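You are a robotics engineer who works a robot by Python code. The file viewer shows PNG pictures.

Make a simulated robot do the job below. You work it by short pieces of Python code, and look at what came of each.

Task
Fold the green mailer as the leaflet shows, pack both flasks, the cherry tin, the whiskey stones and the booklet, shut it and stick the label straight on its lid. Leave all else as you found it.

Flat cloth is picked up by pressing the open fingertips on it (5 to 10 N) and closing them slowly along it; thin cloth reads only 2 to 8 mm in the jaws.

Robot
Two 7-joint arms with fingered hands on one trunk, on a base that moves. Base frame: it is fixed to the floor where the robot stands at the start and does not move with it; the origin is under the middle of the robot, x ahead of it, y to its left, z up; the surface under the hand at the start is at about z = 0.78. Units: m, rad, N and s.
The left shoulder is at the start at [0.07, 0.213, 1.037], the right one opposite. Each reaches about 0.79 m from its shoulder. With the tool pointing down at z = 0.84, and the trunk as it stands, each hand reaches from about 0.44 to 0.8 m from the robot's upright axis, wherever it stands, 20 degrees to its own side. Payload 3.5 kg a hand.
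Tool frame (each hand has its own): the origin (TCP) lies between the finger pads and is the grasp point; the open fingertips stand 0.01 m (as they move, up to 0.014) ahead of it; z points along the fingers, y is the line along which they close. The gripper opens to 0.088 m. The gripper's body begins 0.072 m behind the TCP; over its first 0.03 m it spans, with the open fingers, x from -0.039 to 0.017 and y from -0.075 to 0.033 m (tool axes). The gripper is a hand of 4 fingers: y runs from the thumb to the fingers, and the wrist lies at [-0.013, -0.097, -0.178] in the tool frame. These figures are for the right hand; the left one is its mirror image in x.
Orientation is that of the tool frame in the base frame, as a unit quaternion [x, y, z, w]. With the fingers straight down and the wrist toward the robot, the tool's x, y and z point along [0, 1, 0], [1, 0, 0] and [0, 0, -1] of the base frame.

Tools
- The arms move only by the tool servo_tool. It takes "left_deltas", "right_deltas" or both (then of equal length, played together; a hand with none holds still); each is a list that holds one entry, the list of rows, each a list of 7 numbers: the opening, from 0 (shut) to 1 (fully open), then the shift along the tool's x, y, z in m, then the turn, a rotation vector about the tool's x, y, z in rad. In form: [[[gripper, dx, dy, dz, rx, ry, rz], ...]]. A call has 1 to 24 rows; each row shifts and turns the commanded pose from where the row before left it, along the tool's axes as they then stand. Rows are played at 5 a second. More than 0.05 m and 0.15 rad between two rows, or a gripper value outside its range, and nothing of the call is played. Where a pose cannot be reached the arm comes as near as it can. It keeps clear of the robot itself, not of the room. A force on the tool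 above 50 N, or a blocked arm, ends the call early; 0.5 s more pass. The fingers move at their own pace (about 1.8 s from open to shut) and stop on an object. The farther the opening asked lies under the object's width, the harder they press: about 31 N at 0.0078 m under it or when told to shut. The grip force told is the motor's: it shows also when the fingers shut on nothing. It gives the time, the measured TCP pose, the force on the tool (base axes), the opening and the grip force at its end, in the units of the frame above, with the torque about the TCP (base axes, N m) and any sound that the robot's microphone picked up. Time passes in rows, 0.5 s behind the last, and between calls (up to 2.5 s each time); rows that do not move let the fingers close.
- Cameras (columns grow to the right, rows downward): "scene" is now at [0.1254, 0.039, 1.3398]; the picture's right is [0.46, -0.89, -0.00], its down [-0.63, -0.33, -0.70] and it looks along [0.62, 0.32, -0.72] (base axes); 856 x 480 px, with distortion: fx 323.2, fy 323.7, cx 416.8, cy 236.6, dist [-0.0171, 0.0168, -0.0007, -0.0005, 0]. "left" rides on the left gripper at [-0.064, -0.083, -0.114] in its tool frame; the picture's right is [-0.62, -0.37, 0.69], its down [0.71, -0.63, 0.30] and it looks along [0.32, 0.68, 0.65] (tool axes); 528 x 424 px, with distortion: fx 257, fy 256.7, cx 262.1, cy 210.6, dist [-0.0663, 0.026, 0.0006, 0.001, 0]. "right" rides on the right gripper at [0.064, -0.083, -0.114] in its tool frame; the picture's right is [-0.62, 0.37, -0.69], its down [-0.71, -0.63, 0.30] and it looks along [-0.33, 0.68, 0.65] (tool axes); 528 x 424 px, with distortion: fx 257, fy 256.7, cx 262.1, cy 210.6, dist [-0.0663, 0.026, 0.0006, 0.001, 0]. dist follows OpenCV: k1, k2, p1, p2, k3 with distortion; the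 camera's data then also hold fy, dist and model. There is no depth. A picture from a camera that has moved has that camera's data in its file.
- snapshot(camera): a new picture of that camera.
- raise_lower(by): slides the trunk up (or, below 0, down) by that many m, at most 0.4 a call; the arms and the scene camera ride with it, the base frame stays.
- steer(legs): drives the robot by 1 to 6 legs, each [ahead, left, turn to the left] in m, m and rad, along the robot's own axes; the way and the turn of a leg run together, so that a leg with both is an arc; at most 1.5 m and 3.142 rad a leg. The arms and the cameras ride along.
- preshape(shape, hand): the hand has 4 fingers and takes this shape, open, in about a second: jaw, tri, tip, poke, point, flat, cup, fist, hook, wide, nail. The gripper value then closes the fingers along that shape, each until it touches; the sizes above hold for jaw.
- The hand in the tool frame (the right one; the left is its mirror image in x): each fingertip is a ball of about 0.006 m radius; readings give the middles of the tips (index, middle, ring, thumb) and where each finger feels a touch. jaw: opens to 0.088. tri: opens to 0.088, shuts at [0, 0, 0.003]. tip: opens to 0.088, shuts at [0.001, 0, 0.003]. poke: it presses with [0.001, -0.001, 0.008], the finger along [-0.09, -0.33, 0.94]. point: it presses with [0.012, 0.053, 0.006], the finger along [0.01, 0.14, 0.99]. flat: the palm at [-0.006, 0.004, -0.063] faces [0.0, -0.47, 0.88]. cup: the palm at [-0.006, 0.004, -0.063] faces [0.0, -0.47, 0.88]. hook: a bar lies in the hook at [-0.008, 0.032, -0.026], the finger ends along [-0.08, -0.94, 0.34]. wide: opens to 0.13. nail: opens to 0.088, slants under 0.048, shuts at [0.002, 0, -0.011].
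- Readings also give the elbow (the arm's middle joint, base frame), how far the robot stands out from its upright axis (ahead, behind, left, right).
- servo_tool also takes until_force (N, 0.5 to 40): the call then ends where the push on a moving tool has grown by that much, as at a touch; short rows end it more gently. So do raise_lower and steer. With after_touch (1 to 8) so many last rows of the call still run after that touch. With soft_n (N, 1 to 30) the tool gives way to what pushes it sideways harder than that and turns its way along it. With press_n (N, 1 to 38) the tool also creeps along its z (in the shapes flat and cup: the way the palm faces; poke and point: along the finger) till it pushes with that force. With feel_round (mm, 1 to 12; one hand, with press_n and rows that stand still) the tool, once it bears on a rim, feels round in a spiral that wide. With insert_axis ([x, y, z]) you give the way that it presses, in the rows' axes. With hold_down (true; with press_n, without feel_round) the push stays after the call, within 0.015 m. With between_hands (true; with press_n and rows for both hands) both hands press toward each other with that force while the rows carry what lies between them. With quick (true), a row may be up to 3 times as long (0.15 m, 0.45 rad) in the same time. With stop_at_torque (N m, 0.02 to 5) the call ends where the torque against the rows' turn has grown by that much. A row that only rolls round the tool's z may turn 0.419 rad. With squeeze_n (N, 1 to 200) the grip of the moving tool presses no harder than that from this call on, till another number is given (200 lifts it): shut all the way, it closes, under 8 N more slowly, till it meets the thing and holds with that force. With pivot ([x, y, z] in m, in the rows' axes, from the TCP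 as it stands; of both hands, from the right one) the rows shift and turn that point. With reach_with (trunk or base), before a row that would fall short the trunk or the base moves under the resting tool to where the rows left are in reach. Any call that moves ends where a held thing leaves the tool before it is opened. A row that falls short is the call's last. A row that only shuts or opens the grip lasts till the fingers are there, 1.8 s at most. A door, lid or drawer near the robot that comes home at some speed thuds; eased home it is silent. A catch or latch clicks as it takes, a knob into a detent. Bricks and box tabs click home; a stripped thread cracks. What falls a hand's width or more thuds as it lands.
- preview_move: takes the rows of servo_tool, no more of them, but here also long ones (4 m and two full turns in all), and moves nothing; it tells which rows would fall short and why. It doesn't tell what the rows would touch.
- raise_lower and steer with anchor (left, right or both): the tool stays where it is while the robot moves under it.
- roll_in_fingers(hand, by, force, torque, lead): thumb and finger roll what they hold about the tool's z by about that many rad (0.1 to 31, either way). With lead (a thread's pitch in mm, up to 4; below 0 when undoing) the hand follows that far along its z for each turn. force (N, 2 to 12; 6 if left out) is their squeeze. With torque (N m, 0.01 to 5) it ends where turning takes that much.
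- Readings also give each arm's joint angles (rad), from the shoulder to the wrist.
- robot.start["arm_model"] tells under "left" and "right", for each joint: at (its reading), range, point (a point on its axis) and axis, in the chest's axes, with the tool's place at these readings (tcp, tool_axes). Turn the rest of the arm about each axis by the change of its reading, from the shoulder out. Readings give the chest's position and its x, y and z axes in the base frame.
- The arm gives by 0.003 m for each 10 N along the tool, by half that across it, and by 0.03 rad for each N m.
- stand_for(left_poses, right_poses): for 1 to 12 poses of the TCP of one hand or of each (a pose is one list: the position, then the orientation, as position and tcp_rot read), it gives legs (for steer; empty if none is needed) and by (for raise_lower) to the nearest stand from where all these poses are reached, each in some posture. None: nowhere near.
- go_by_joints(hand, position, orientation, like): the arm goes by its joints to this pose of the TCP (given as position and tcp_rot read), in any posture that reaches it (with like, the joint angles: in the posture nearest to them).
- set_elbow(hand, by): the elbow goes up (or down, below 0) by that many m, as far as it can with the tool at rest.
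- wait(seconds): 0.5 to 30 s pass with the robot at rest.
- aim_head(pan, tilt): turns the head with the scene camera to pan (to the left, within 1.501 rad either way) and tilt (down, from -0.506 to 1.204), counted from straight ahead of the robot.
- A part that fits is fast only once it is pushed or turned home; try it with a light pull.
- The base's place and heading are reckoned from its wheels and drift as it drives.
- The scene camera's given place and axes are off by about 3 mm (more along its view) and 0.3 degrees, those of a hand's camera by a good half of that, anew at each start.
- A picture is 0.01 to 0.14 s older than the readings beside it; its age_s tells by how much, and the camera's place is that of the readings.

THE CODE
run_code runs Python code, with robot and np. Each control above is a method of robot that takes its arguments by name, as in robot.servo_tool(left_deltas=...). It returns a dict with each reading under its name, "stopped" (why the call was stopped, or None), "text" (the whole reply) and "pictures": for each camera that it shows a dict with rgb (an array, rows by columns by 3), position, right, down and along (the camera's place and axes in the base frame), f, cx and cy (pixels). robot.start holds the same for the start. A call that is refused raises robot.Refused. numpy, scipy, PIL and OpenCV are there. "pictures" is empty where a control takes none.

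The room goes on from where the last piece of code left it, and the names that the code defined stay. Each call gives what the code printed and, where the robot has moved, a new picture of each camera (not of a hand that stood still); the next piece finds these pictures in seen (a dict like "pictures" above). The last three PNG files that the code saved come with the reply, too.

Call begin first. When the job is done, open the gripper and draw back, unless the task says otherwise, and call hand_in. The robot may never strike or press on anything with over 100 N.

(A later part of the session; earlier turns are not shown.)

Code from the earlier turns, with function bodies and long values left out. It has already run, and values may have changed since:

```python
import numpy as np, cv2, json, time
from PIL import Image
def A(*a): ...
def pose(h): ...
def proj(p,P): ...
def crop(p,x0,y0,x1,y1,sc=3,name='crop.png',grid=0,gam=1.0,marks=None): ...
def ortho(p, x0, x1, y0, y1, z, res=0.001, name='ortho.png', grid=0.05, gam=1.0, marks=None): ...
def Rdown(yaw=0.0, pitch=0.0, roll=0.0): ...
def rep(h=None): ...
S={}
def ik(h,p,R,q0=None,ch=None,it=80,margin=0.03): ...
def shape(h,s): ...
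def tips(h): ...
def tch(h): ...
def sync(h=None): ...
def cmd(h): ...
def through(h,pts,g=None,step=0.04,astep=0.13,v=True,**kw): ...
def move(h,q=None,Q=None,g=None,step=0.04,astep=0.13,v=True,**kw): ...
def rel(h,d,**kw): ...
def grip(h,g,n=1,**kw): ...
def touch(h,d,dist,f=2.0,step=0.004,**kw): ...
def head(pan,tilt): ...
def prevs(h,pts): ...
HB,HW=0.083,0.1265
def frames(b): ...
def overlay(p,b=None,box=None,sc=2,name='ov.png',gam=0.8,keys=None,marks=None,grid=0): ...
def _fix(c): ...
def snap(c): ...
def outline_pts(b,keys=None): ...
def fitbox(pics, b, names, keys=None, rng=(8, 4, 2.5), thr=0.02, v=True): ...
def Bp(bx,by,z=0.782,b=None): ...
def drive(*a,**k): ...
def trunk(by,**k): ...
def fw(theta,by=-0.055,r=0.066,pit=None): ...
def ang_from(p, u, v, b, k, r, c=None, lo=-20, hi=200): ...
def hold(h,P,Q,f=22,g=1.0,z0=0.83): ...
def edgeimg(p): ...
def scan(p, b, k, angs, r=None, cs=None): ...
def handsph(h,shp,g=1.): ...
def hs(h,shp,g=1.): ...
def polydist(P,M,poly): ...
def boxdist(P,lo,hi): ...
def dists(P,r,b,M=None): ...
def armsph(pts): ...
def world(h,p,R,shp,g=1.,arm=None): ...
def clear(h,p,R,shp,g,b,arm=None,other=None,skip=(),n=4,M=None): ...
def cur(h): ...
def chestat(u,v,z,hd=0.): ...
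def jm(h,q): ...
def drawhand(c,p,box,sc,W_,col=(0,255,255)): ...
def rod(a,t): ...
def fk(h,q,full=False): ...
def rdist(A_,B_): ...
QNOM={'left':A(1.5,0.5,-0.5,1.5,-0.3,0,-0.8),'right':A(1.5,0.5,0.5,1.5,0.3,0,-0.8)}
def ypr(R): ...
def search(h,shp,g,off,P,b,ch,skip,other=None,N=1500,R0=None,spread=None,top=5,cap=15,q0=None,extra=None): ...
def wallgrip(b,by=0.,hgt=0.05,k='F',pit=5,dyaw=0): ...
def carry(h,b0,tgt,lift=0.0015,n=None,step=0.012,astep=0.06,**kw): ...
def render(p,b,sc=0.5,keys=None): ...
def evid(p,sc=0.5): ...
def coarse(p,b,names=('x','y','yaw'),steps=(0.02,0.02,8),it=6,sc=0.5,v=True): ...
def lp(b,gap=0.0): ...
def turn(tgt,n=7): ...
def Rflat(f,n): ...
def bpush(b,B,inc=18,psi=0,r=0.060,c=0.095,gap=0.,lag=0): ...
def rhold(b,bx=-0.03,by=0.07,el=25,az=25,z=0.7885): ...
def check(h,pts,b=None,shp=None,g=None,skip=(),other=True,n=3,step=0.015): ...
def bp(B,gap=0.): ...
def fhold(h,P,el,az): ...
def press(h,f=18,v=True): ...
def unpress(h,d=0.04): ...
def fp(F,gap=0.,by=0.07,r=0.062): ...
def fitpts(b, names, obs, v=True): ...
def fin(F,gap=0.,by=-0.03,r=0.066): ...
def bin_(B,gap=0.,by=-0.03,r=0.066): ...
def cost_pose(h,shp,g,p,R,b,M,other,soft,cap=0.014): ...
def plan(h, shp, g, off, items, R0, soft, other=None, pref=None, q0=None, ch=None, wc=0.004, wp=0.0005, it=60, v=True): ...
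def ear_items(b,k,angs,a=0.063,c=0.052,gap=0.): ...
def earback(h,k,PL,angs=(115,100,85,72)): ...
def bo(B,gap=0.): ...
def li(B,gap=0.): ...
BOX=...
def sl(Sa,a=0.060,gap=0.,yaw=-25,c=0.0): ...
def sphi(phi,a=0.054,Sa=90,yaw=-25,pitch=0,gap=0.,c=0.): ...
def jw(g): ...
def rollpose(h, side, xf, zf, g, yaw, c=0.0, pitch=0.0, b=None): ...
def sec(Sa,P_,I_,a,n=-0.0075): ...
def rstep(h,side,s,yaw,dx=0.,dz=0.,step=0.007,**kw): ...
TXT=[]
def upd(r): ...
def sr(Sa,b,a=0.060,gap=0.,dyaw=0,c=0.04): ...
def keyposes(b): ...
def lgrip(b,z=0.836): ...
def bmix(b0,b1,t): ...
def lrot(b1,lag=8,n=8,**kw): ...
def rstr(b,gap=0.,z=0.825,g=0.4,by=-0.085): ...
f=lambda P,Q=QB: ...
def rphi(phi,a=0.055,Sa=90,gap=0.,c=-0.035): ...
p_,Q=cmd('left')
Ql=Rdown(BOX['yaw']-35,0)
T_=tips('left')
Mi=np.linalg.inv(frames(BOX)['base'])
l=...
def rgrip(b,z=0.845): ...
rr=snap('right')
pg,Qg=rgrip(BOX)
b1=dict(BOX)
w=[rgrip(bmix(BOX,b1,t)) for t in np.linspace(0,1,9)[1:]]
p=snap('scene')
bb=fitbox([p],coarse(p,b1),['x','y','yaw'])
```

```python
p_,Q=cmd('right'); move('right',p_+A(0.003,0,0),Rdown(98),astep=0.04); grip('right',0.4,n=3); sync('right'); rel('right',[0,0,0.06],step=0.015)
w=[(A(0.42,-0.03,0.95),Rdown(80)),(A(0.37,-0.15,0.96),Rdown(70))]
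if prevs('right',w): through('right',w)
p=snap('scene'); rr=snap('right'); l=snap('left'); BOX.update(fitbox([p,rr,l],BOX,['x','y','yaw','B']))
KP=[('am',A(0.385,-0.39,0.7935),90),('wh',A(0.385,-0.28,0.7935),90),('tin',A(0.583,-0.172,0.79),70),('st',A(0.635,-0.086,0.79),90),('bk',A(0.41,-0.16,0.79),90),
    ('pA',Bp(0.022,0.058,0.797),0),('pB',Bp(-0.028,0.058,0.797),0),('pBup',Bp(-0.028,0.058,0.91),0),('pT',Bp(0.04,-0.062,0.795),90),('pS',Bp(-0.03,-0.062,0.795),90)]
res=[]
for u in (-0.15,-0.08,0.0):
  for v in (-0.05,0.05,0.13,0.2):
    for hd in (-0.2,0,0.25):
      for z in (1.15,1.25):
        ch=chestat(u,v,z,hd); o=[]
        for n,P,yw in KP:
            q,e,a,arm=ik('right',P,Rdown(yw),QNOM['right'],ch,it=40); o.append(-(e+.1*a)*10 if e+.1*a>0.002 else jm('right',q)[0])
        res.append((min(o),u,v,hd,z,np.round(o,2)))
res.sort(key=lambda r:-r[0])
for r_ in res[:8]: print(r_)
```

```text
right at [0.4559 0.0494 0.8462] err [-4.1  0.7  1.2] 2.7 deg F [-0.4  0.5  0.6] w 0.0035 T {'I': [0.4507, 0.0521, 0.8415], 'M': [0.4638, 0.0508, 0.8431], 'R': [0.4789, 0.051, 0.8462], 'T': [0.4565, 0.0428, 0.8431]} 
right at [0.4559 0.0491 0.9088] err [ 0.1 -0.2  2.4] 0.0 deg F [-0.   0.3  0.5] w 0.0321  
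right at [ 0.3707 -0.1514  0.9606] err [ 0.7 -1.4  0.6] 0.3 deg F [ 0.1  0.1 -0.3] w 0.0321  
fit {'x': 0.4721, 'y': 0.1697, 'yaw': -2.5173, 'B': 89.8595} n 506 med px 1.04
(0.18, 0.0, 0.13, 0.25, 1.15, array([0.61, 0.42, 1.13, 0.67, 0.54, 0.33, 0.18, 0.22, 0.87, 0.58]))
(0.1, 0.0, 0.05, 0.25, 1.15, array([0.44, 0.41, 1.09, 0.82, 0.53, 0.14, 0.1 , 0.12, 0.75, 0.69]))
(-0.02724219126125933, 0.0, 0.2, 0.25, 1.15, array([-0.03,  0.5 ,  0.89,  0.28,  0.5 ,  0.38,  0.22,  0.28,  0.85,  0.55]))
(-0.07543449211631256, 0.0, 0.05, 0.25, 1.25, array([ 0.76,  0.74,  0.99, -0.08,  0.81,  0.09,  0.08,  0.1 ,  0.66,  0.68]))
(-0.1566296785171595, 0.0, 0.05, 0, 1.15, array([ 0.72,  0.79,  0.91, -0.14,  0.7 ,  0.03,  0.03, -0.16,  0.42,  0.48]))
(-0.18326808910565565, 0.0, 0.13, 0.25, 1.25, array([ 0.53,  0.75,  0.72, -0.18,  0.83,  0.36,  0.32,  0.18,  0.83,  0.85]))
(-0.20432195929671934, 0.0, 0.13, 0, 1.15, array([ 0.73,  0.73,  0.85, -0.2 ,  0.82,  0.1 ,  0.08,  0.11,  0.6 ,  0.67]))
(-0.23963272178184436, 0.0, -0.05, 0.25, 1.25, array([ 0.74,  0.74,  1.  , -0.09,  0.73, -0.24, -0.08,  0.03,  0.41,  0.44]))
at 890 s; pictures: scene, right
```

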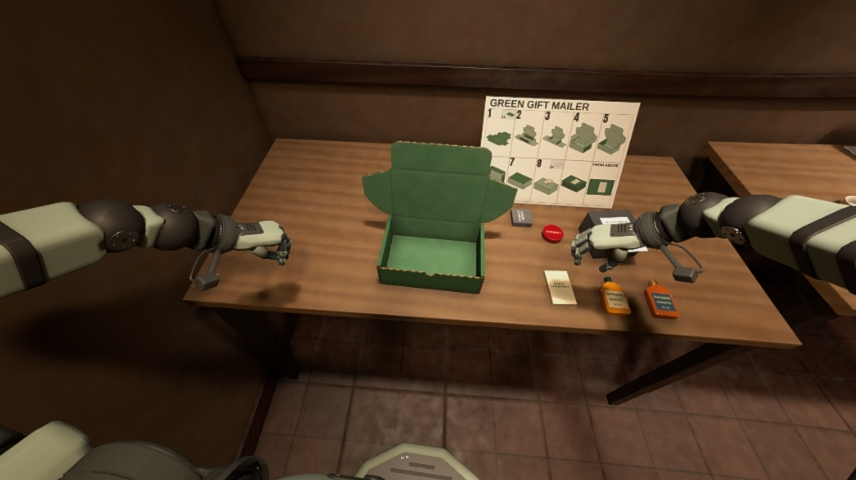

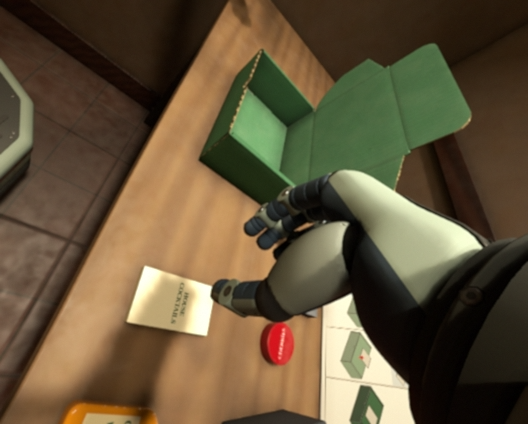

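```python
trunk(-0.03); drive(0.0,0.13,0.25); head(-0.55,0.95)
w=[(A(0.40,-0.12,0.97),Rdown(88)),(A(0.375,-0.25,0.90),Rdown(90))]
check('right',w,n=3)
if prevs('right',w): through('right',w,g=0.9)
p=snap('scene'); rr=snap('right')
c1=ortho(p,0.30,0.70,-0.46,-0.03,0.80,res=0.0005,name='a.png',gam=0.8)
c2=ortho(rr,0.30,0.52,-0.46,-0.10,0.80,res=0.0004,name='b.png',gam=0.9)
```

```text
left p [0.3656 0.5549 0.9399] q [0.8784 0.4756 0.0256 0.0402] F [-0.4647  0.2099 -0.3   ] M [ 0.0142  0.0172 -0.01  ] w 0.0 gf 20.1 jaw
right p [ 0.5884 -0.0251  0.9302] q [0.0253 0.9997 0.0005 0.0041] F [-0.015  -0.5097 -0.5   ] M [-0.0315 -0.003   0.    ] w 0.0321 gf 0.2 jaw
base [0.0003 0.1342 0.2481] chest [0.0029 0.133  1.1809] out [0.578, 0.265, 0.562, 0.489] elb [0.0242 0.6446 1.258 ] [ 0.3607 -0.206   1.268 ]
qL [2.618, 1.23, 0.164, 1.93, 0.367, -0.311, -1.71] qR [2.122, 0.799, 0.422, 1.428, 0.171, -0.778, -1.841]
check right [(-7.9, 'LR', 'I1'), (41.8, 'L', 'I1'), (55.9, 'T', 'palm')] ik 0.000 [ 2.83  0.93 -0.9   1.81 -0.26 -0.88 -2.28]
right at [ 0.3755 -0.2489  0.9004] err [0.5 1.1 0.4] 0.4 deg F [-0.5  1.   0.1] w 0.0801
at 907 s; pictures: scene, right, left, a.png, b.png
```

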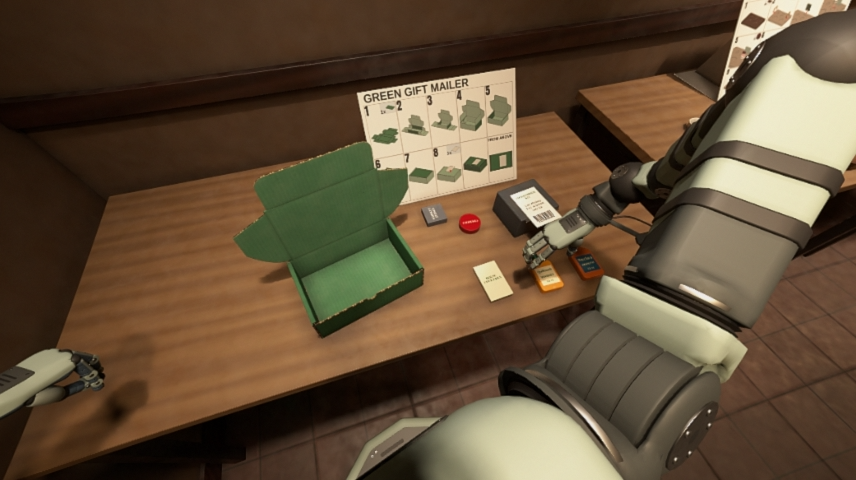

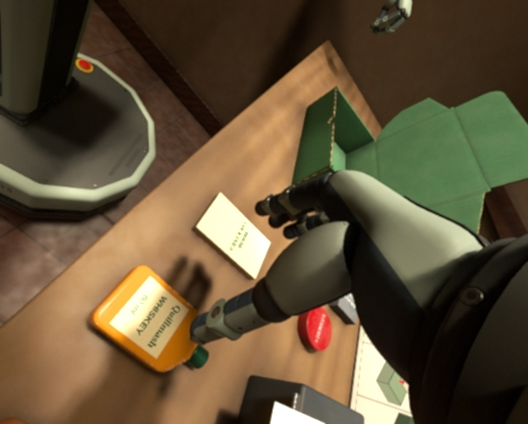

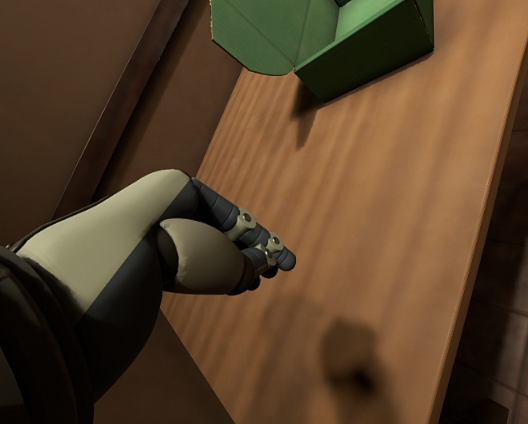

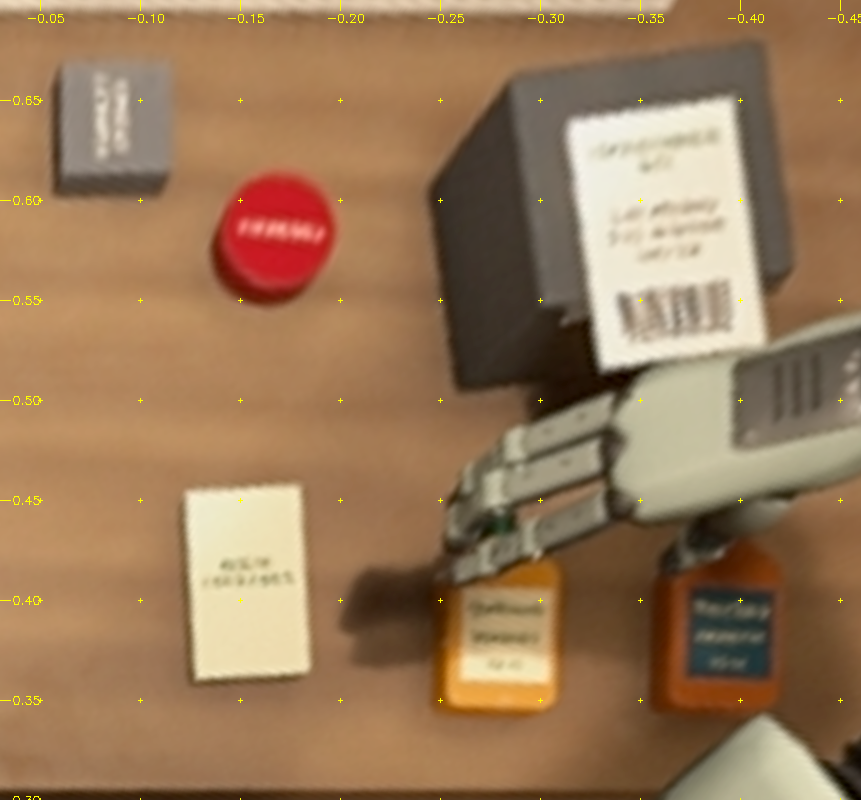

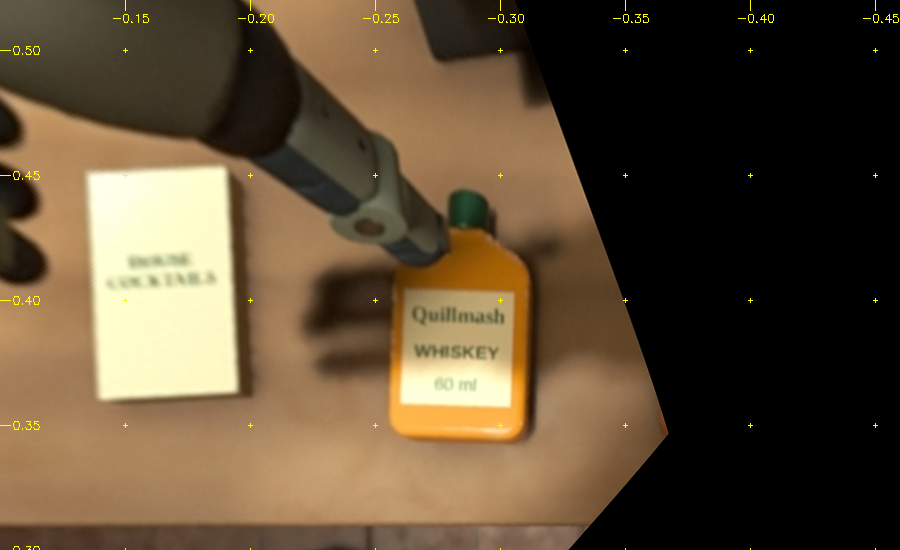

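```python
l=snap('left')
bb=fitbox([p,rr],coarse(p,BOX),['x','y','yaw','L','LR','LL','T']); overlay(p,bb,(220,130,450,350),4,'a.png'); overlay(rr,bb,(270,60,528,260),4,'b.png')
print([t.split('\n')[0] for t in TXT[-8:]])
```

```text
coarse {'x': 0.5071, 'y': 0.1441, 'yaw': 12.9827}
fit {'x': 0.5058, 'y': 0.1451, 'yaw': 13.2832, 'L': -1.5468, 'LR': 12.4835, 'LL': 3.5146, 'T': 3.819} n 310 med px 0.82
['t: 891.9', 't: 901.0', 't: 902.5', 't: 904.0', 't: 907.1', 'taken', 'taken', 'taken']
at 907 s; pictures: a.png, b.png
```

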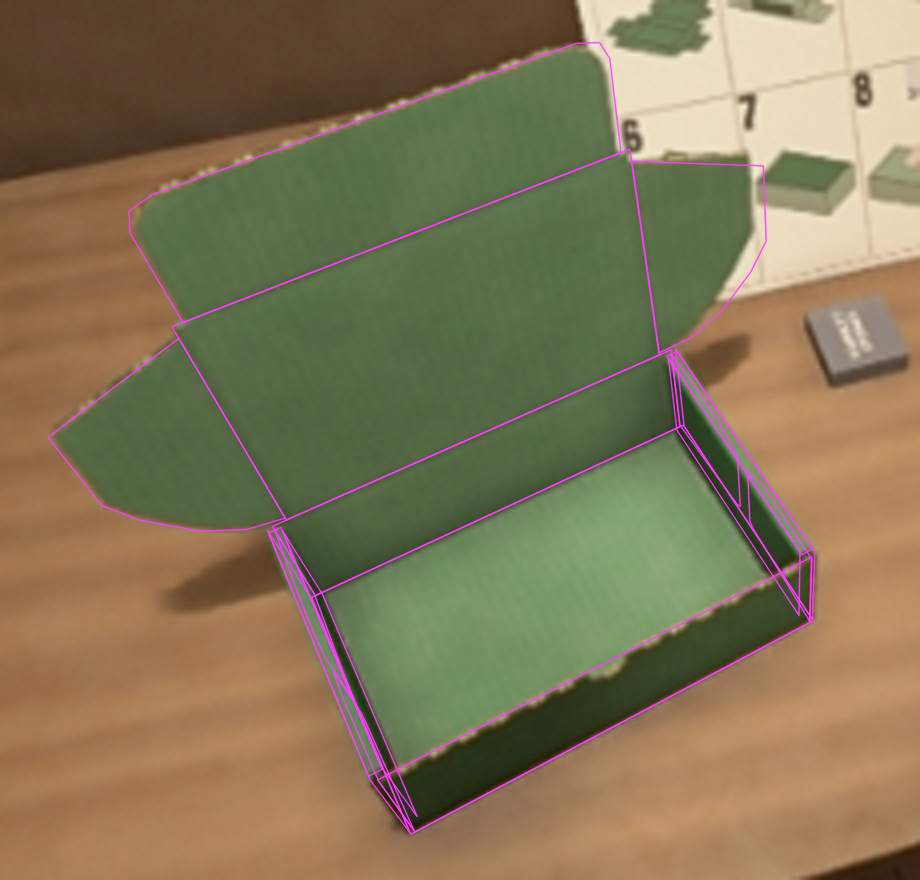

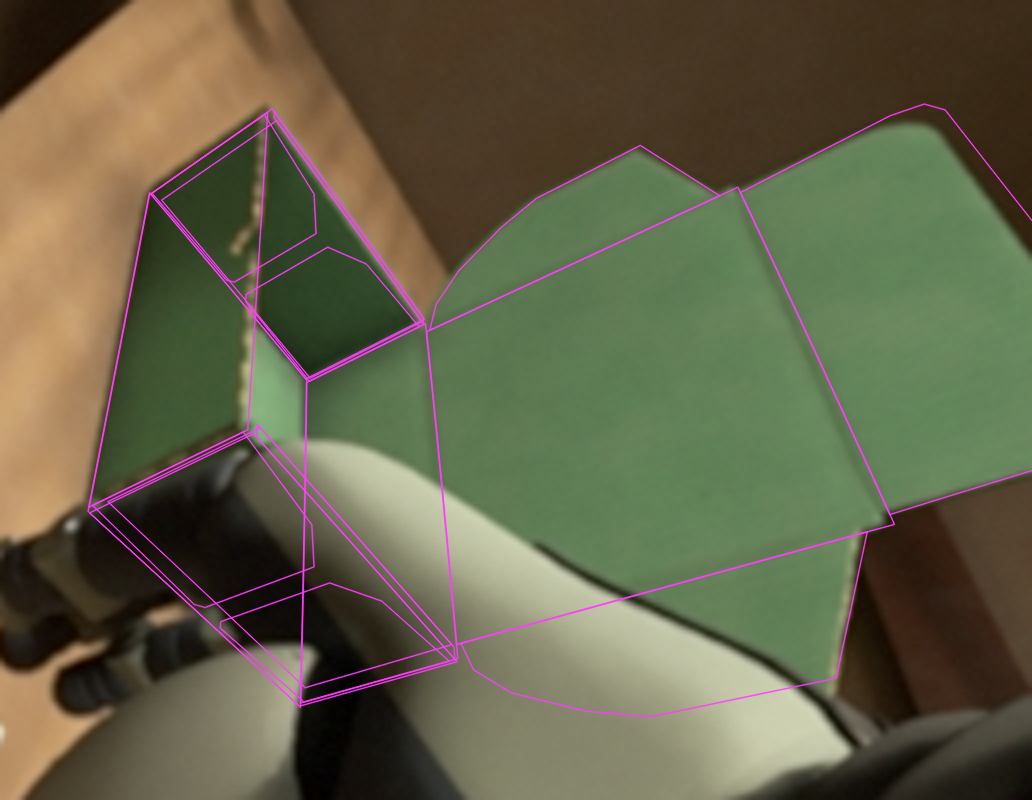

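```python
bb.update(L=0,LR=0,LL=0,T=0); BOX.update(fitbox([p,rr],bb,['x','y','yaw','L']))
def go(h,w,lim=4,skip=(),g=None,b=None,**kw):
    c=check(h,w,b=b,skip=skip,g=g)
    if c<lim: raise RuntimeError('clearance %.1f'%c)
    if not prevs(h,w): raise RuntimeError('reach')
    return through(h,w,g=g,**kw)
FING=['I3','M3','R3','T3','I2','M2','R2','T2']
Qf=Rdown(88.5); pf=A(0.379,-0.2835,0.7935)
go('right',[(pf+A(0,0,0.05),Qf,0.88)],skip=[('flasks',FING)])
r=move('right',pf,Qf,step=0.005,until_force=3)
assert not r['stopped']
grip('right',0.0,n=2,squeeze_n=15); rep('right'); print(tch('right'))
rr=snap('right'); ortho(rr,0.32,0.48,-0.36,-0.20,0.80,res=0.0003,name='a.png',grid=0.02,marks=tips('right'))
```

```text
fit {'x': 0.5055, 'y': 0.1451, 'yaw': 13.2095, 'L': -0.4682} n 309 med px 0.85
check right [(54.5, 'table', 'M3'), (61.0, 'book', 'M3'), (65.1, 'flasks', 'I1')] ik 0.000 [ 2.48  1.04 -0.81  1.59 -0.54 -0.86 -2.18]
right at [ 0.3783 -0.2839  0.844 ] err [-0.7 -0.4  0.5] 0.3 deg F [-0.1  0.3 -0.8] w 0.0786  
right at [ 0.3786 -0.2831  0.7937] err [-0.4  0.4  0.2] 0.2 deg F [-0.3 -0.1  0.8] w 0.0789  
right p [ 0.3787 -0.2829  0.7938] q [0.0143 0.9999 0.0008 0.0021] F [0.772  0.2323 0.2   ] M [-0.0262 -0.0247  0.03  ] w 0.0543 gf 15.3 jaw
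{'I': array([ 0.3744, -0.2505,  0.7945]), 'M': array([ 0.3888, -0.252 ,  0.7911]), 'R': array([ 0.4021, -0.2528,  0.7939]), 'T': array([ 0.3772, -0.3065,  0.7911])}
at 913 s; pictures: scene, right, a.png
```

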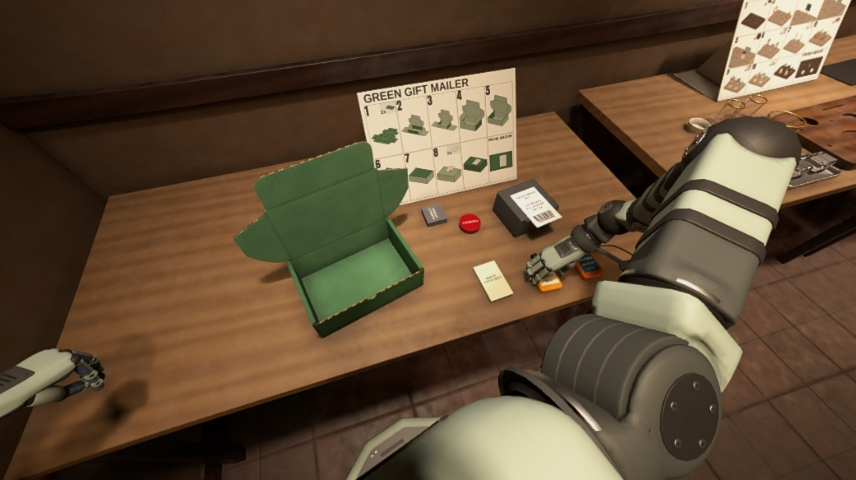

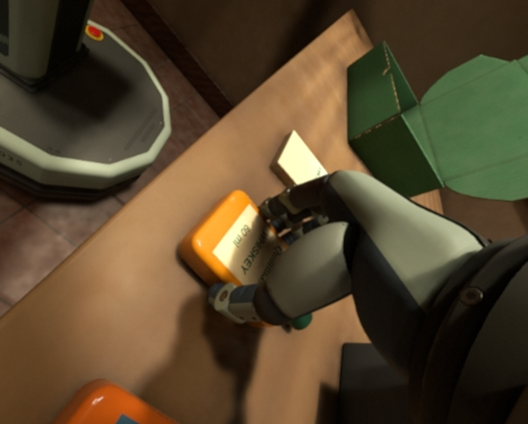

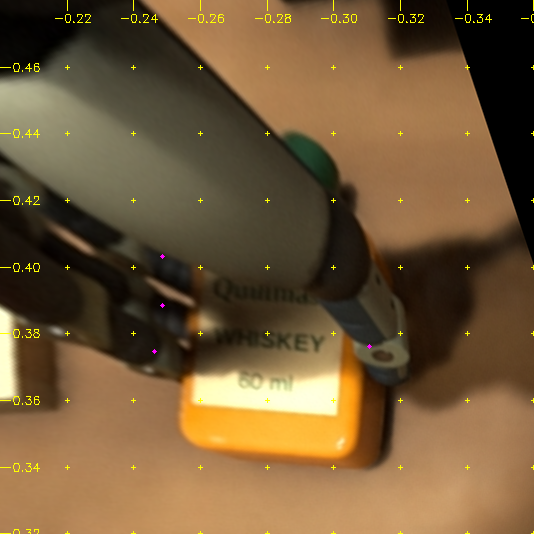

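```python
def carry_in(bx,by,dyaw,z,via=None,gopen=0.72,zs=0.012):
    Qp=Rdown(BOX['yaw']+dyaw); p_,Q=cmd('right'); y0=ypr(Q)[0]; y1=BOX['yaw']+dyaw
    w=[(A(p_[0],p_[1],0.90),Q)]+(via or [(A(0.42,-0.08,0.91),Rdown(0.55*y0+0.45*y1))])+[(Bp(-0.04,by*0.8,0.91),Rdown(0.1*y0+0.9*y1)),(Bp(bx,by,0.89),Qp),(Bp(bx,by,z+zs),Qp)]
    c=check('right',w,skip=[(k,FING+['I1','M1','R1','T1']) for k in('flasks','tin','stones','book')]+[('table',FING),('base',FING)],g=S['right_grip_width']/0.088,n=4)
    assert c>3 and prevs('right',w)
    r=through('right',w[:1],step=0.015); assert not r['stopped']
    r=through('right',w[1:-1],step=0.025,astep=0.08); assert not r['stopped']
    r=through('right',w[-1:],step=0.012); assert not r['stopped']
    print('w',S['right_grip_width'])
carry_in(0.020,0.058,3.5,0.7965)
rr=snap('right'); overlay(rr,BOX,(0,0,528,424),2,'a.png')
```

```text
check right [(6.2, 'B', 'R1'), (6.4, 'L', 'R1'), (38.8, 'IR', 'M3'), (39.2, 'SR', 'M3')] ik 0.000 [ 1.96 -0.28  0.3   1.73  0.36  0.4   0.31]
right at [ 0.3793 -0.2831  0.9008] err [0.3 0.4 0.8] 0.3 deg F [-0.  -0.1 -0.9] w 0.0533 T {'I': [0.3753, -0.2514, 0.8989], 'M': [0.3895, -0.252, 0.8983], 'R': [0.4033, -0.253, 0.9014], 'T': [0.3776, -0.3068, 0.8986]} 
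right at [0.5117 0.2066 0.8924] err [0.  0.4 2.4] 0.4 deg F [-0.4 -0.6 -0.7] w 0.0537 T {'I': [0.5409, 0.2209, 0.8934], 'M': [0.5441, 0.2078, 0.8898], 'R': [0.5483, 0.1939, 0.8925], 'T': [0.4885, 0.1994, 0.891]} 
right at [0.5121 0.2053 0.8104] err [ 0.4 -0.9  1.9] 0.0 deg F [-0.7 -0.1 -0.8] w 0.0537 T {'I': [0.5412, 0.2191, 0.811], 'M': [0.5447, 0.2053, 0.8077], 'R': [0.548, 0.1926, 0.8109], 'T': [0.4892, 0.1973, 0.8084]} 
w 0.0537
at 922 s; pictures: scene, right, a.png
```

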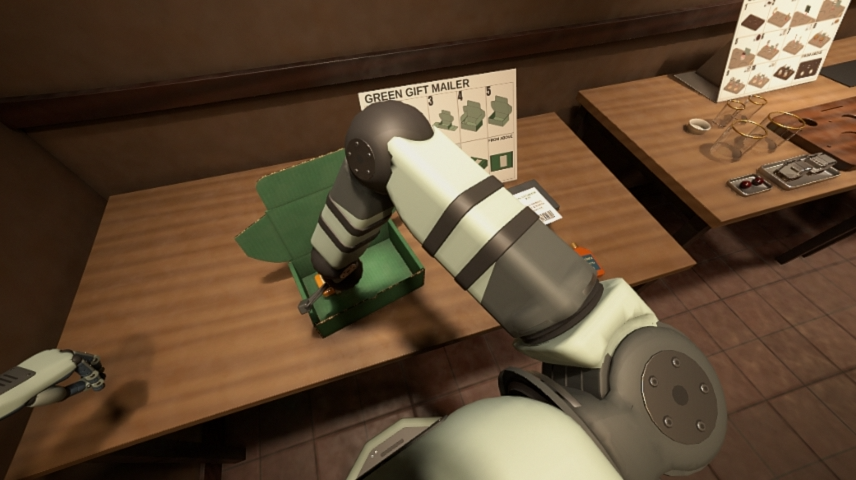

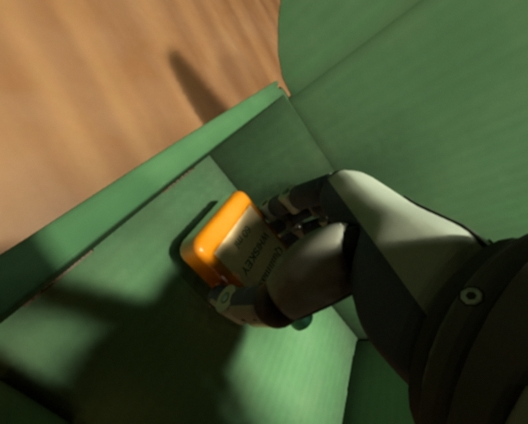

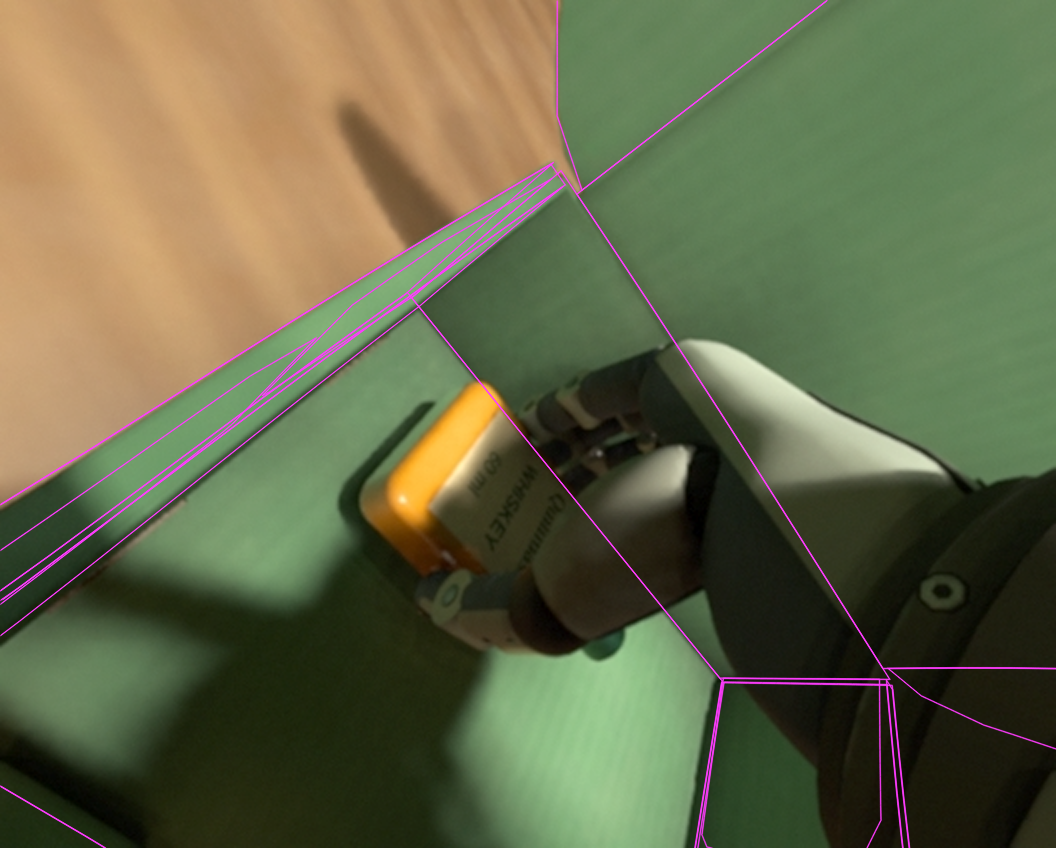

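```python
def setdown(gopen=0.74,dist=0.02,f=2.0):
    r=touch('right',[0,0,-1],dist,f,step=0.002); 
    grip('right',gopen,n=3); sync('right'); print('released w',S['right_grip_width'],tch('right'))
setdown()
rel('right',[0,0,0.04],step=0.01)
Qn=Rdown(BOX['yaw'])
move('right',Bp(-0.005,0.068,0.836),Qn); grip('right',0.0,n=3)
go('right',[(Bp(-0.036,0.068,0.83),Qn),(Bp(-0.036,0.068,0.795),Qn)],lim=2,step=0.01)
rr=snap('right'); overlay(rr,BOX,(0,0,528,424),2,'b.png')
move('right',Bp(-0.002,0.068,0.795),Qn,step=0.004,until_force=2.5)
move('right',Bp(-0.02,0.068,0.80),Qn,step=0.01); move('right',Bp(-0.02,0.05,0.90),Qn,step=0.02)
rr=snap('right'); overlay(rr,BOX,(0,0,528,424),2,'a.png')
```

```text
>> stopped in row 9 (right hand) : the force on the tool changed by as much as was asked; the commanded pose now lies on the row's line, as far along as the tool got
right at [0.5108 0.2071 0.7968] err [-0.9  0.9  8.3] 0.1 deg F [-0.7 -0.1 -0.1] w 0.0537 T {'I': [0.5401, 0.2207, 0.7972], 'M': [0.5434, 0.2071, 0.7941], 'R': [0.5471, 0.1938, 0.7962], 'T': [0.4877, 0.2005, 0.794]} STOP: stopped in row 9 (right hand): the force on the tool changed by as muc
released w 0.0679 {'I': array([0.538 , 0.221 , 0.8038])}
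right at [0.5127 0.2066 0.8371] err [ 1.7 -0.7  0.1] 0.1 deg F [-0.1  0.2 -0.4] w 0.0637  
right at [0.4858 0.2079 0.8355] err [ 0.7 -2.3 -0.5] 0.1 deg F [ 0.5 -0.  -0.4] w 0.0637  
check right [(3.3, 'base', 'T3'), (5.5, 'table', 'T3'), (8.8, 'F', 'T1')] ik 0.000 [ 1.89 -0.25  0.48  1.86  0.65  0.55  0.46]
right at [0.4561 0.2014 0.7944] err [ 1.2 -1.7 -0.6] 0.2 deg F [0.2 0.1 0.3] w 0.0  
right at [0.4891 0.2104 0.7953] err [ 1.1 -0.5  0.3] 0.2 deg F [-0.9 -0.7  1. ] w 0.0 T {'M': [0.5153, 0.2069, 0.8033]} 
right at [0.4712 0.2062 0.7997] err [ 0.7 -0.6 -0.3] 0.1 deg F [-0.1  0.7  0.3] w 0.0  
right at [0.4753 0.1884 0.8996] err [ 0.7 -0.8 -0.4] 0.1 deg F [-0.2 -0.4 -0.2] w 0.0
at 939 s; pictures: scene, right, b.png, a.png
```

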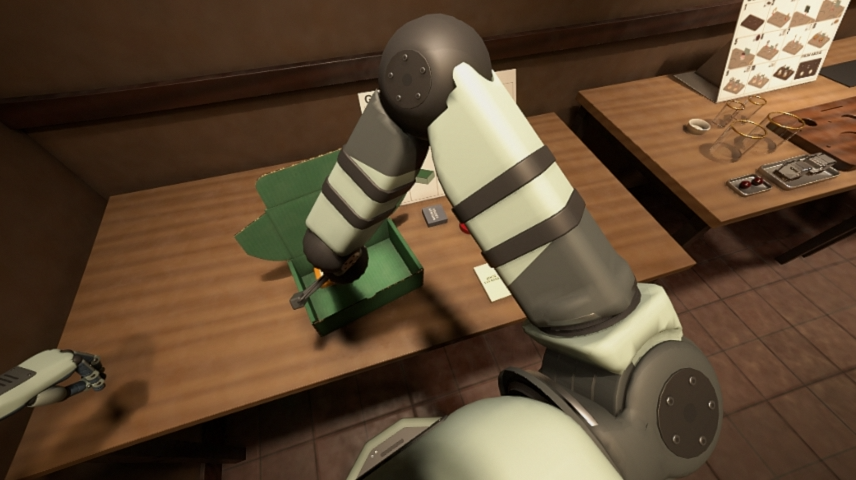

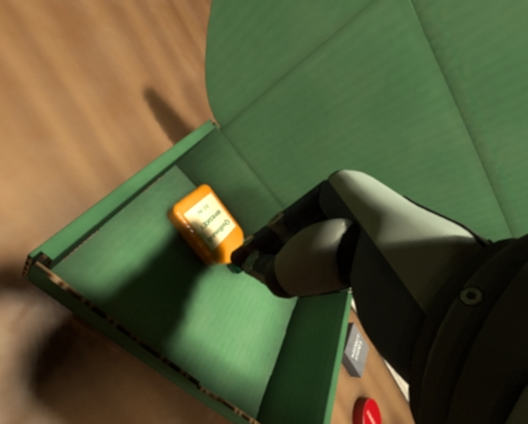

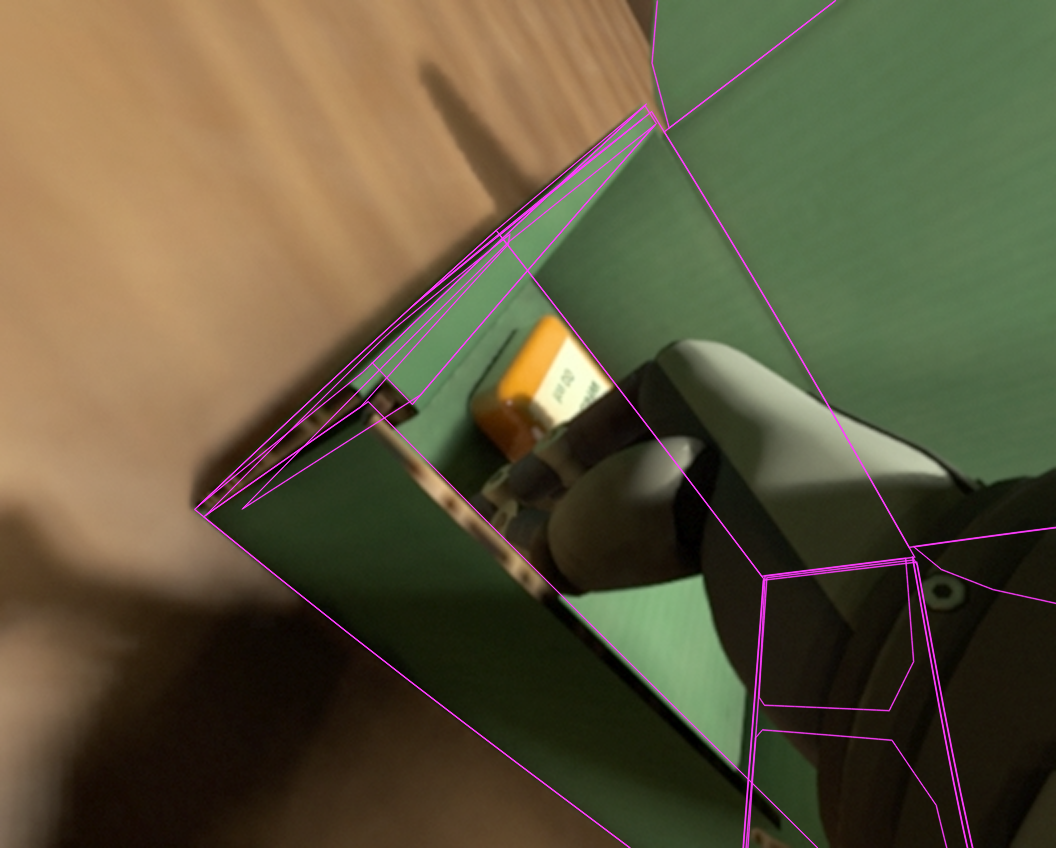

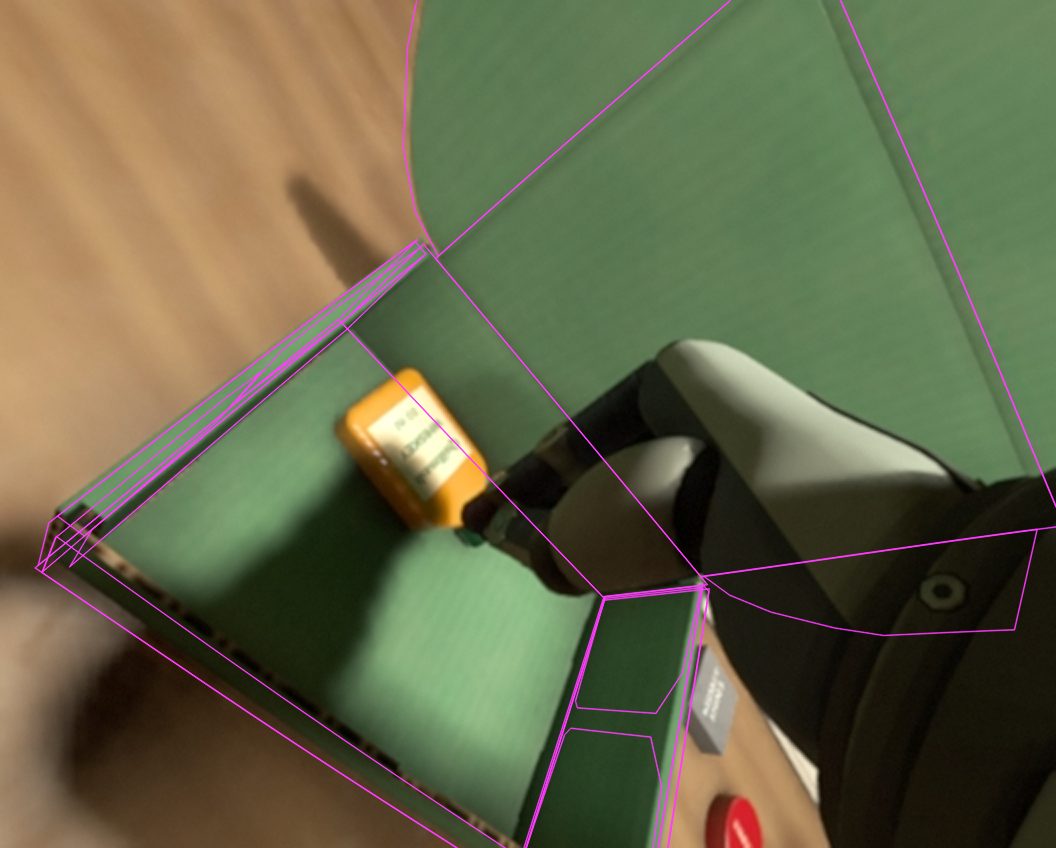

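```python
def bview(p,z=0.802,name='bv.png',res=0.0004,gam=0.8,ext=(0.10,0.14),b=None,grid=0.02,marks=None):
    b=BOX if b is None else b
    xs=np.arange(ext[0],-ext[0],-res); ys=np.arange(ext[1],-ext[1],-res); X,Y=np.meshgrid(xs,ys,indexing='ij'); c,s=np.cos(np.radians(b['yaw'])),np.sin(np.radians(b['yaw']))
    P=np.stack([b['x']+c*X.ravel()-s*Y.ravel(),b['y']+s*X.ravel()+c*Y.ravel(),np.full(X.size,z)],1); uv=proj(p,P).astype(np.float32)
    im=cv2.remap(np.ascontiguousarray(p['rgb']),uv[:,0].reshape(X.shape),uv[:,1].reshape(X.shape),cv2.INTER_CUBIC); im=(255*(im/255.)**gam).astype(np.uint8)
    f=lambda x,y:(int(round((ext[1]-y)/res)),int(round((ext[0]-x)/res)))
    if grid:
        for x in np.arange(-0.08,0.0801,grid):
            cv2.putText(im,'%d'%round(x*1000),(2,f(x,0)[1]+4),0,.4,(255,255,0),1)
            for y in np.arange(-0.12,0.1201,grid): cv2.drawMarker(im,f(x,y),(255,255,0),cv2.MARKER_CROSS,5,1)
        for y in np.arange(-0.12,0.1201,grid): cv2.putText(im,'%d'%round(y*1000),(f(0,y)[0]-10,12),0,.4,(255,255,0),1)
    if name: Image.fromarray(im).save(name)
    return im
bview(rr,name='b.png')
def leave(to,Q,g=0.88):
    p_,Q0=cmd('right'); y0=ypr(Q0)[0]; y1=ypr(Q)[0]
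    w=[(Bp(-0.05,0.0,0.91),Rdown(0.8*y0+0.2*y1),g),(A(0.42,-0.08,0.91),Rdown(0.45*y0+0.55*y1),g),(to,Q,g)]
    return go('right',w,step=0.035,astep=0.11)
leave(A(0.379,-0.36,0.90),Rdown(90))
rr=snap('right'); ortho(rr,0.32,0.48,-0.47,-0.31,0.80,res=0.0003,name='a.png',grid=0.02)
```

```text
check right [(35.7, 'F', 'T3'), (38.8, 'SR', 'M3'), (38.9, 'IR', 'M3')] ik 0.000 [ 2.8   1.12 -0.96  1.33 -0.35 -1.21 -2.29]
right at [ 0.3811 -0.3608  0.8997] err [ 2.1 -0.8 -0.3] 0.2 deg F [-0.8  0.1  1.1] w 0.0767
at 944 s; pictures: scene, right, b.png, a.png
```

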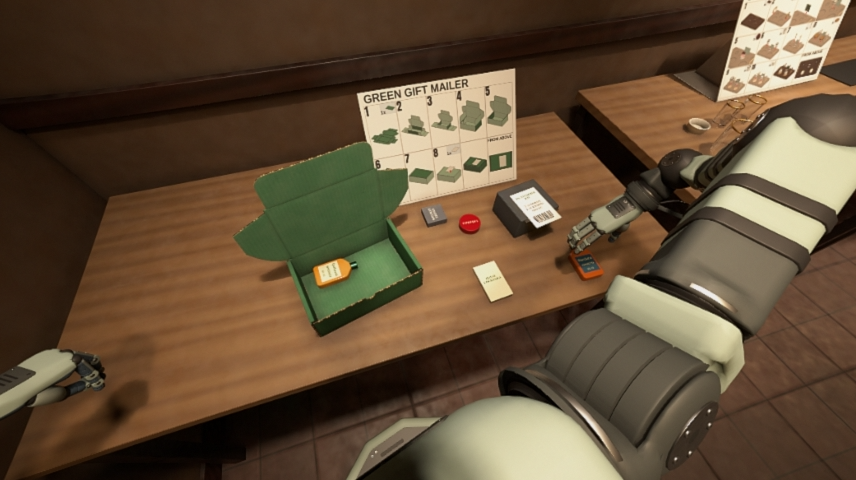

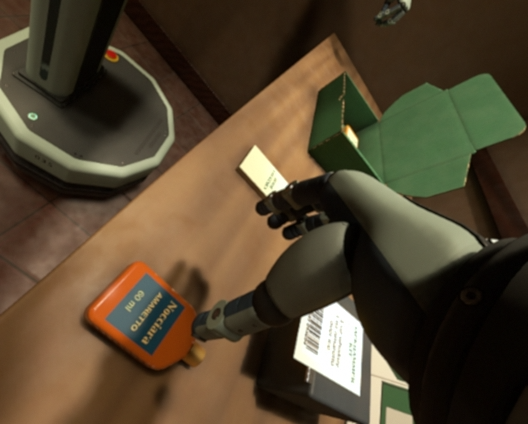

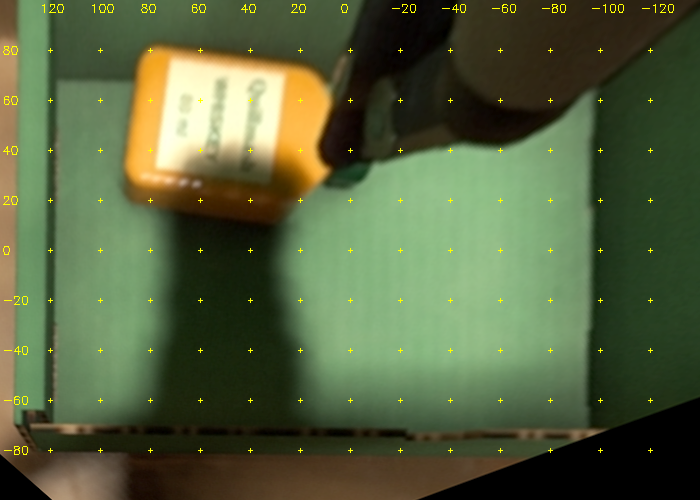

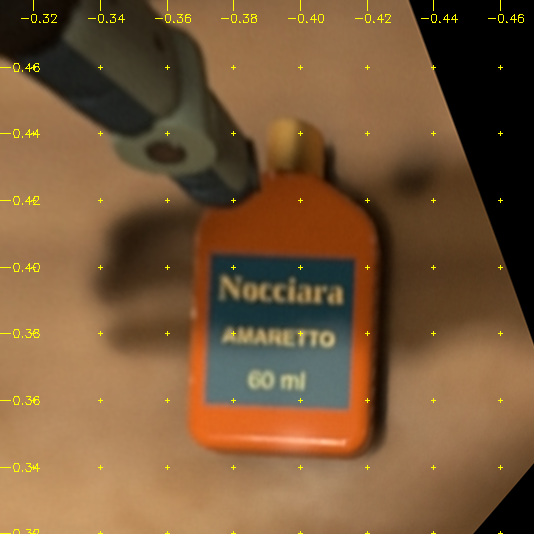

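```python
Qf=Rdown(88.5); pf=A(0.378,-0.3955,0.7935)
go('right',[(pf+A(0,0,0.05),Qf,0.88)],skip=[('flasks',FING)])
r=move('right',pf,Qf,step=0.005,until_force=3)
assert not r['stopped']
grip('right',0.0,n=2,squeeze_n=15); rep('right'); print(tch('right'))
assert 0.05<S['right_grip_width']<0.058
carry_in(-0.030,0.060,0.5,0.7965,via=[(A(0.385,-0.2,0.91),Rdown(72)),(A(0.42,-0.06,0.91),Rdown(50))],zs=0.03)
rr=snap('right'); bview(rr,name='b.png')
```

```text
check right [(54.5, 'table', 'M3'), (65.0, 'flasks', 'I1'), (75.3, 'disp', 'R2')] ik 0.000 [ 2.38  1.33 -0.68  1.01 -0.6  -1.27 -2.12]
right at [ 0.3799 -0.3962  0.8425] err [ 1.9 -0.7 -1. ] 0.2 deg F [-0.2 -1.  -0.8] w 0.0767  
right at [ 0.379  -0.3981  0.7926] err [ 1.  -2.6 -0.9] 0.2 deg F [-0.4 -0.   0.2] w 0.0767  
right p [ 0.3783 -0.3959  0.7908] q [0.0123 0.9999 0.001  0.0001] F [ 0.6146 -0.4498  0.1   ] M [-0.0217 -0.0052  0.01  ] w 0.0504 gf 14.6 jaw
{'I': array([ 0.3742, -0.3667,  0.7873]), 'M': array([ 0.3879, -0.3668,  0.7874]), 'R': array([ 0.4021, -0.3686,  0.7903]), 'T': array([ 0.3768, -0.4231,  0.7887])}
check right [(7.6, 'F', 'T2'), (38.8, 'IR', 'M3'), (39.0, 'SR', 'M3'), (43.3, 'FR', 'M3')] ik 0.000 [ 2.07 -0.37  0.36  1.94  0.47  0.46  0.54]
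right at [ 0.3787 -0.3973  0.8997] err [ 0.7 -1.8 -0.3] 0.1 deg F [ 0.  -0.4 -0.7] w 0.0492 T {'I': [0.3742, -0.3685, 0.8963], 'M': [0.3886, -0.3692, 0.897], 'R': [0.4027, -0.3697, 0.899], 'T': [0.3778, -0.4249, 0.8973]} 
right at [0.4636 0.1951 0.8913] err [ 1.  -1.6  1.3] 0.3 deg F [-0.4 -0.  -0.7] w 0.0484 T {'I': [0.4904, 0.2071, 0.889], 'M': [0.4929, 0.1932, 0.8884], 'R': [0.4966, 0.1781, 0.8912], 'T': [0.4364, 0.1893, 0.8882]} 
right at [0.4635 0.1947 0.8261] err [ 0.9 -2.  -0.4] 0.3 deg F [ 0.6 -0.1 -0.2] w 0.0484 T {'I': [0.4904, 0.2054, 0.8232], 'M': [0.4933, 0.1932, 0.8228], 'R': [0.4957, 0.1776, 0.8258], 'T': [0.4373, 0.1869, 0.8241]} 
w 0.0484
at 960 s; pictures: scene, right, b.png
```

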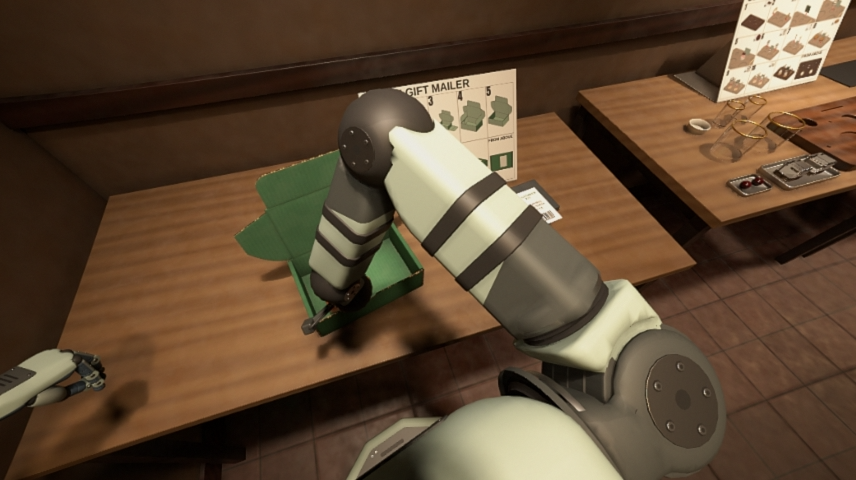

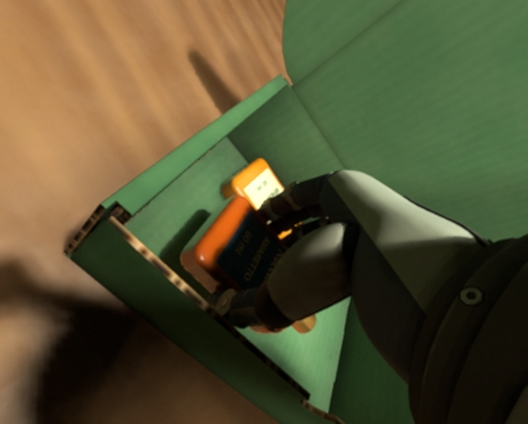

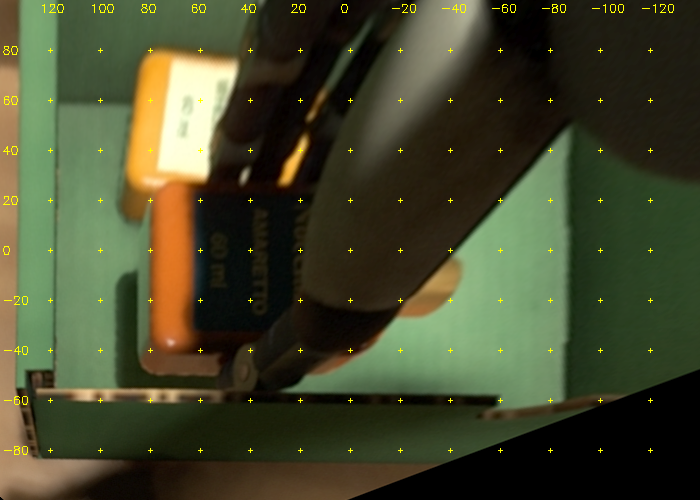

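```python
r=touch('right',[0,0,-1],0.036,2.0,step=0.003)
z=pose('right')[0][2]; print(z)
assert z<0.799
grip('right',0.70,n=3); sync('right'); print('w',S['right_grip_width'],tch('right'),S['right_contact_force'])
rel('right',[0,0,0.035],step=0.007); move('right',Bp(-0.02,0.05,0.90),step=0.02)
rr=snap('right'); bview(rr,name='b.png')
w=[(Bp(-0.05,0.0,0.91),Rdown(30),0.92),(A(0.47,-0.09,0.91),Rdown(45),0.92),(A(0.555,-0.16,0.89),Rdown(50),0.92)]
go('right',w,step=0.035,astep=0.11)
rr=snap('right'); ortho(rr,0.52,0.70,-0.24,-0.03,0.799,res=0.0003,name='a.png',grid=0.02)
p=snap('scene'); BOX.update(fitbox([p],BOX,['x','y','yaw']))
```

```text
>> stopped in row 13 (right hand) : the force on the tool changed by as much as was asked; the commanded pose now lies on the row's line, as far along as the tool got
right at [0.4636 0.1952 0.7957] err [ 1.  -1.5  5.2] 0.3 deg F [ 0.  -0.7  0.4] w 0.0485 T {'I': [0.4905, 0.2064, 0.7928], 'M': [0.4929, 0.1938, 0.7927], 'R': [0.4966, 0.1794, 0.7953], 'T': [0.4375, 0.1888, 0.7923]} STOP: stopped in row 13 (right hand): the force on the tool changed by as mu
0.7957
w 0.0627 {'M': array([0.5168, 0.1985, 0.8033])} [-1.3942 -0.7044  0.6   ]
right at [0.4638 0.1946 0.8308] err [ 0.4 -0.2  0.3] 0.0 deg F [ 0.  -0.4  0.2] w 0.0621  
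right at [0.4756 0.1906 0.8984] err [ 1.   1.4 -1.6] 0.0 deg F [ 1.3 -0.3 -0.1] w 0.0621  
check right [(35.4, 'F', 'T3'), (38.8, 'IR', 'M3'), (39.2, 'SR', 'M3')] ik 0.000 [ 2.39  0.95 -0.19  1.65 -0.18 -0.37 -1.44]
right at [ 0.5543 -0.1602  0.8893] err [-0.7 -0.2 -0.7] 0.4 deg F [ 0.5  0.2 -0.3] w 0.0807  
fit {'x': 0.508, 'y': 0.1465, 'yaw': 12.2929} n 213 med px 0.87
at 971 s; pictures: scene, right, b.png, a.png
```

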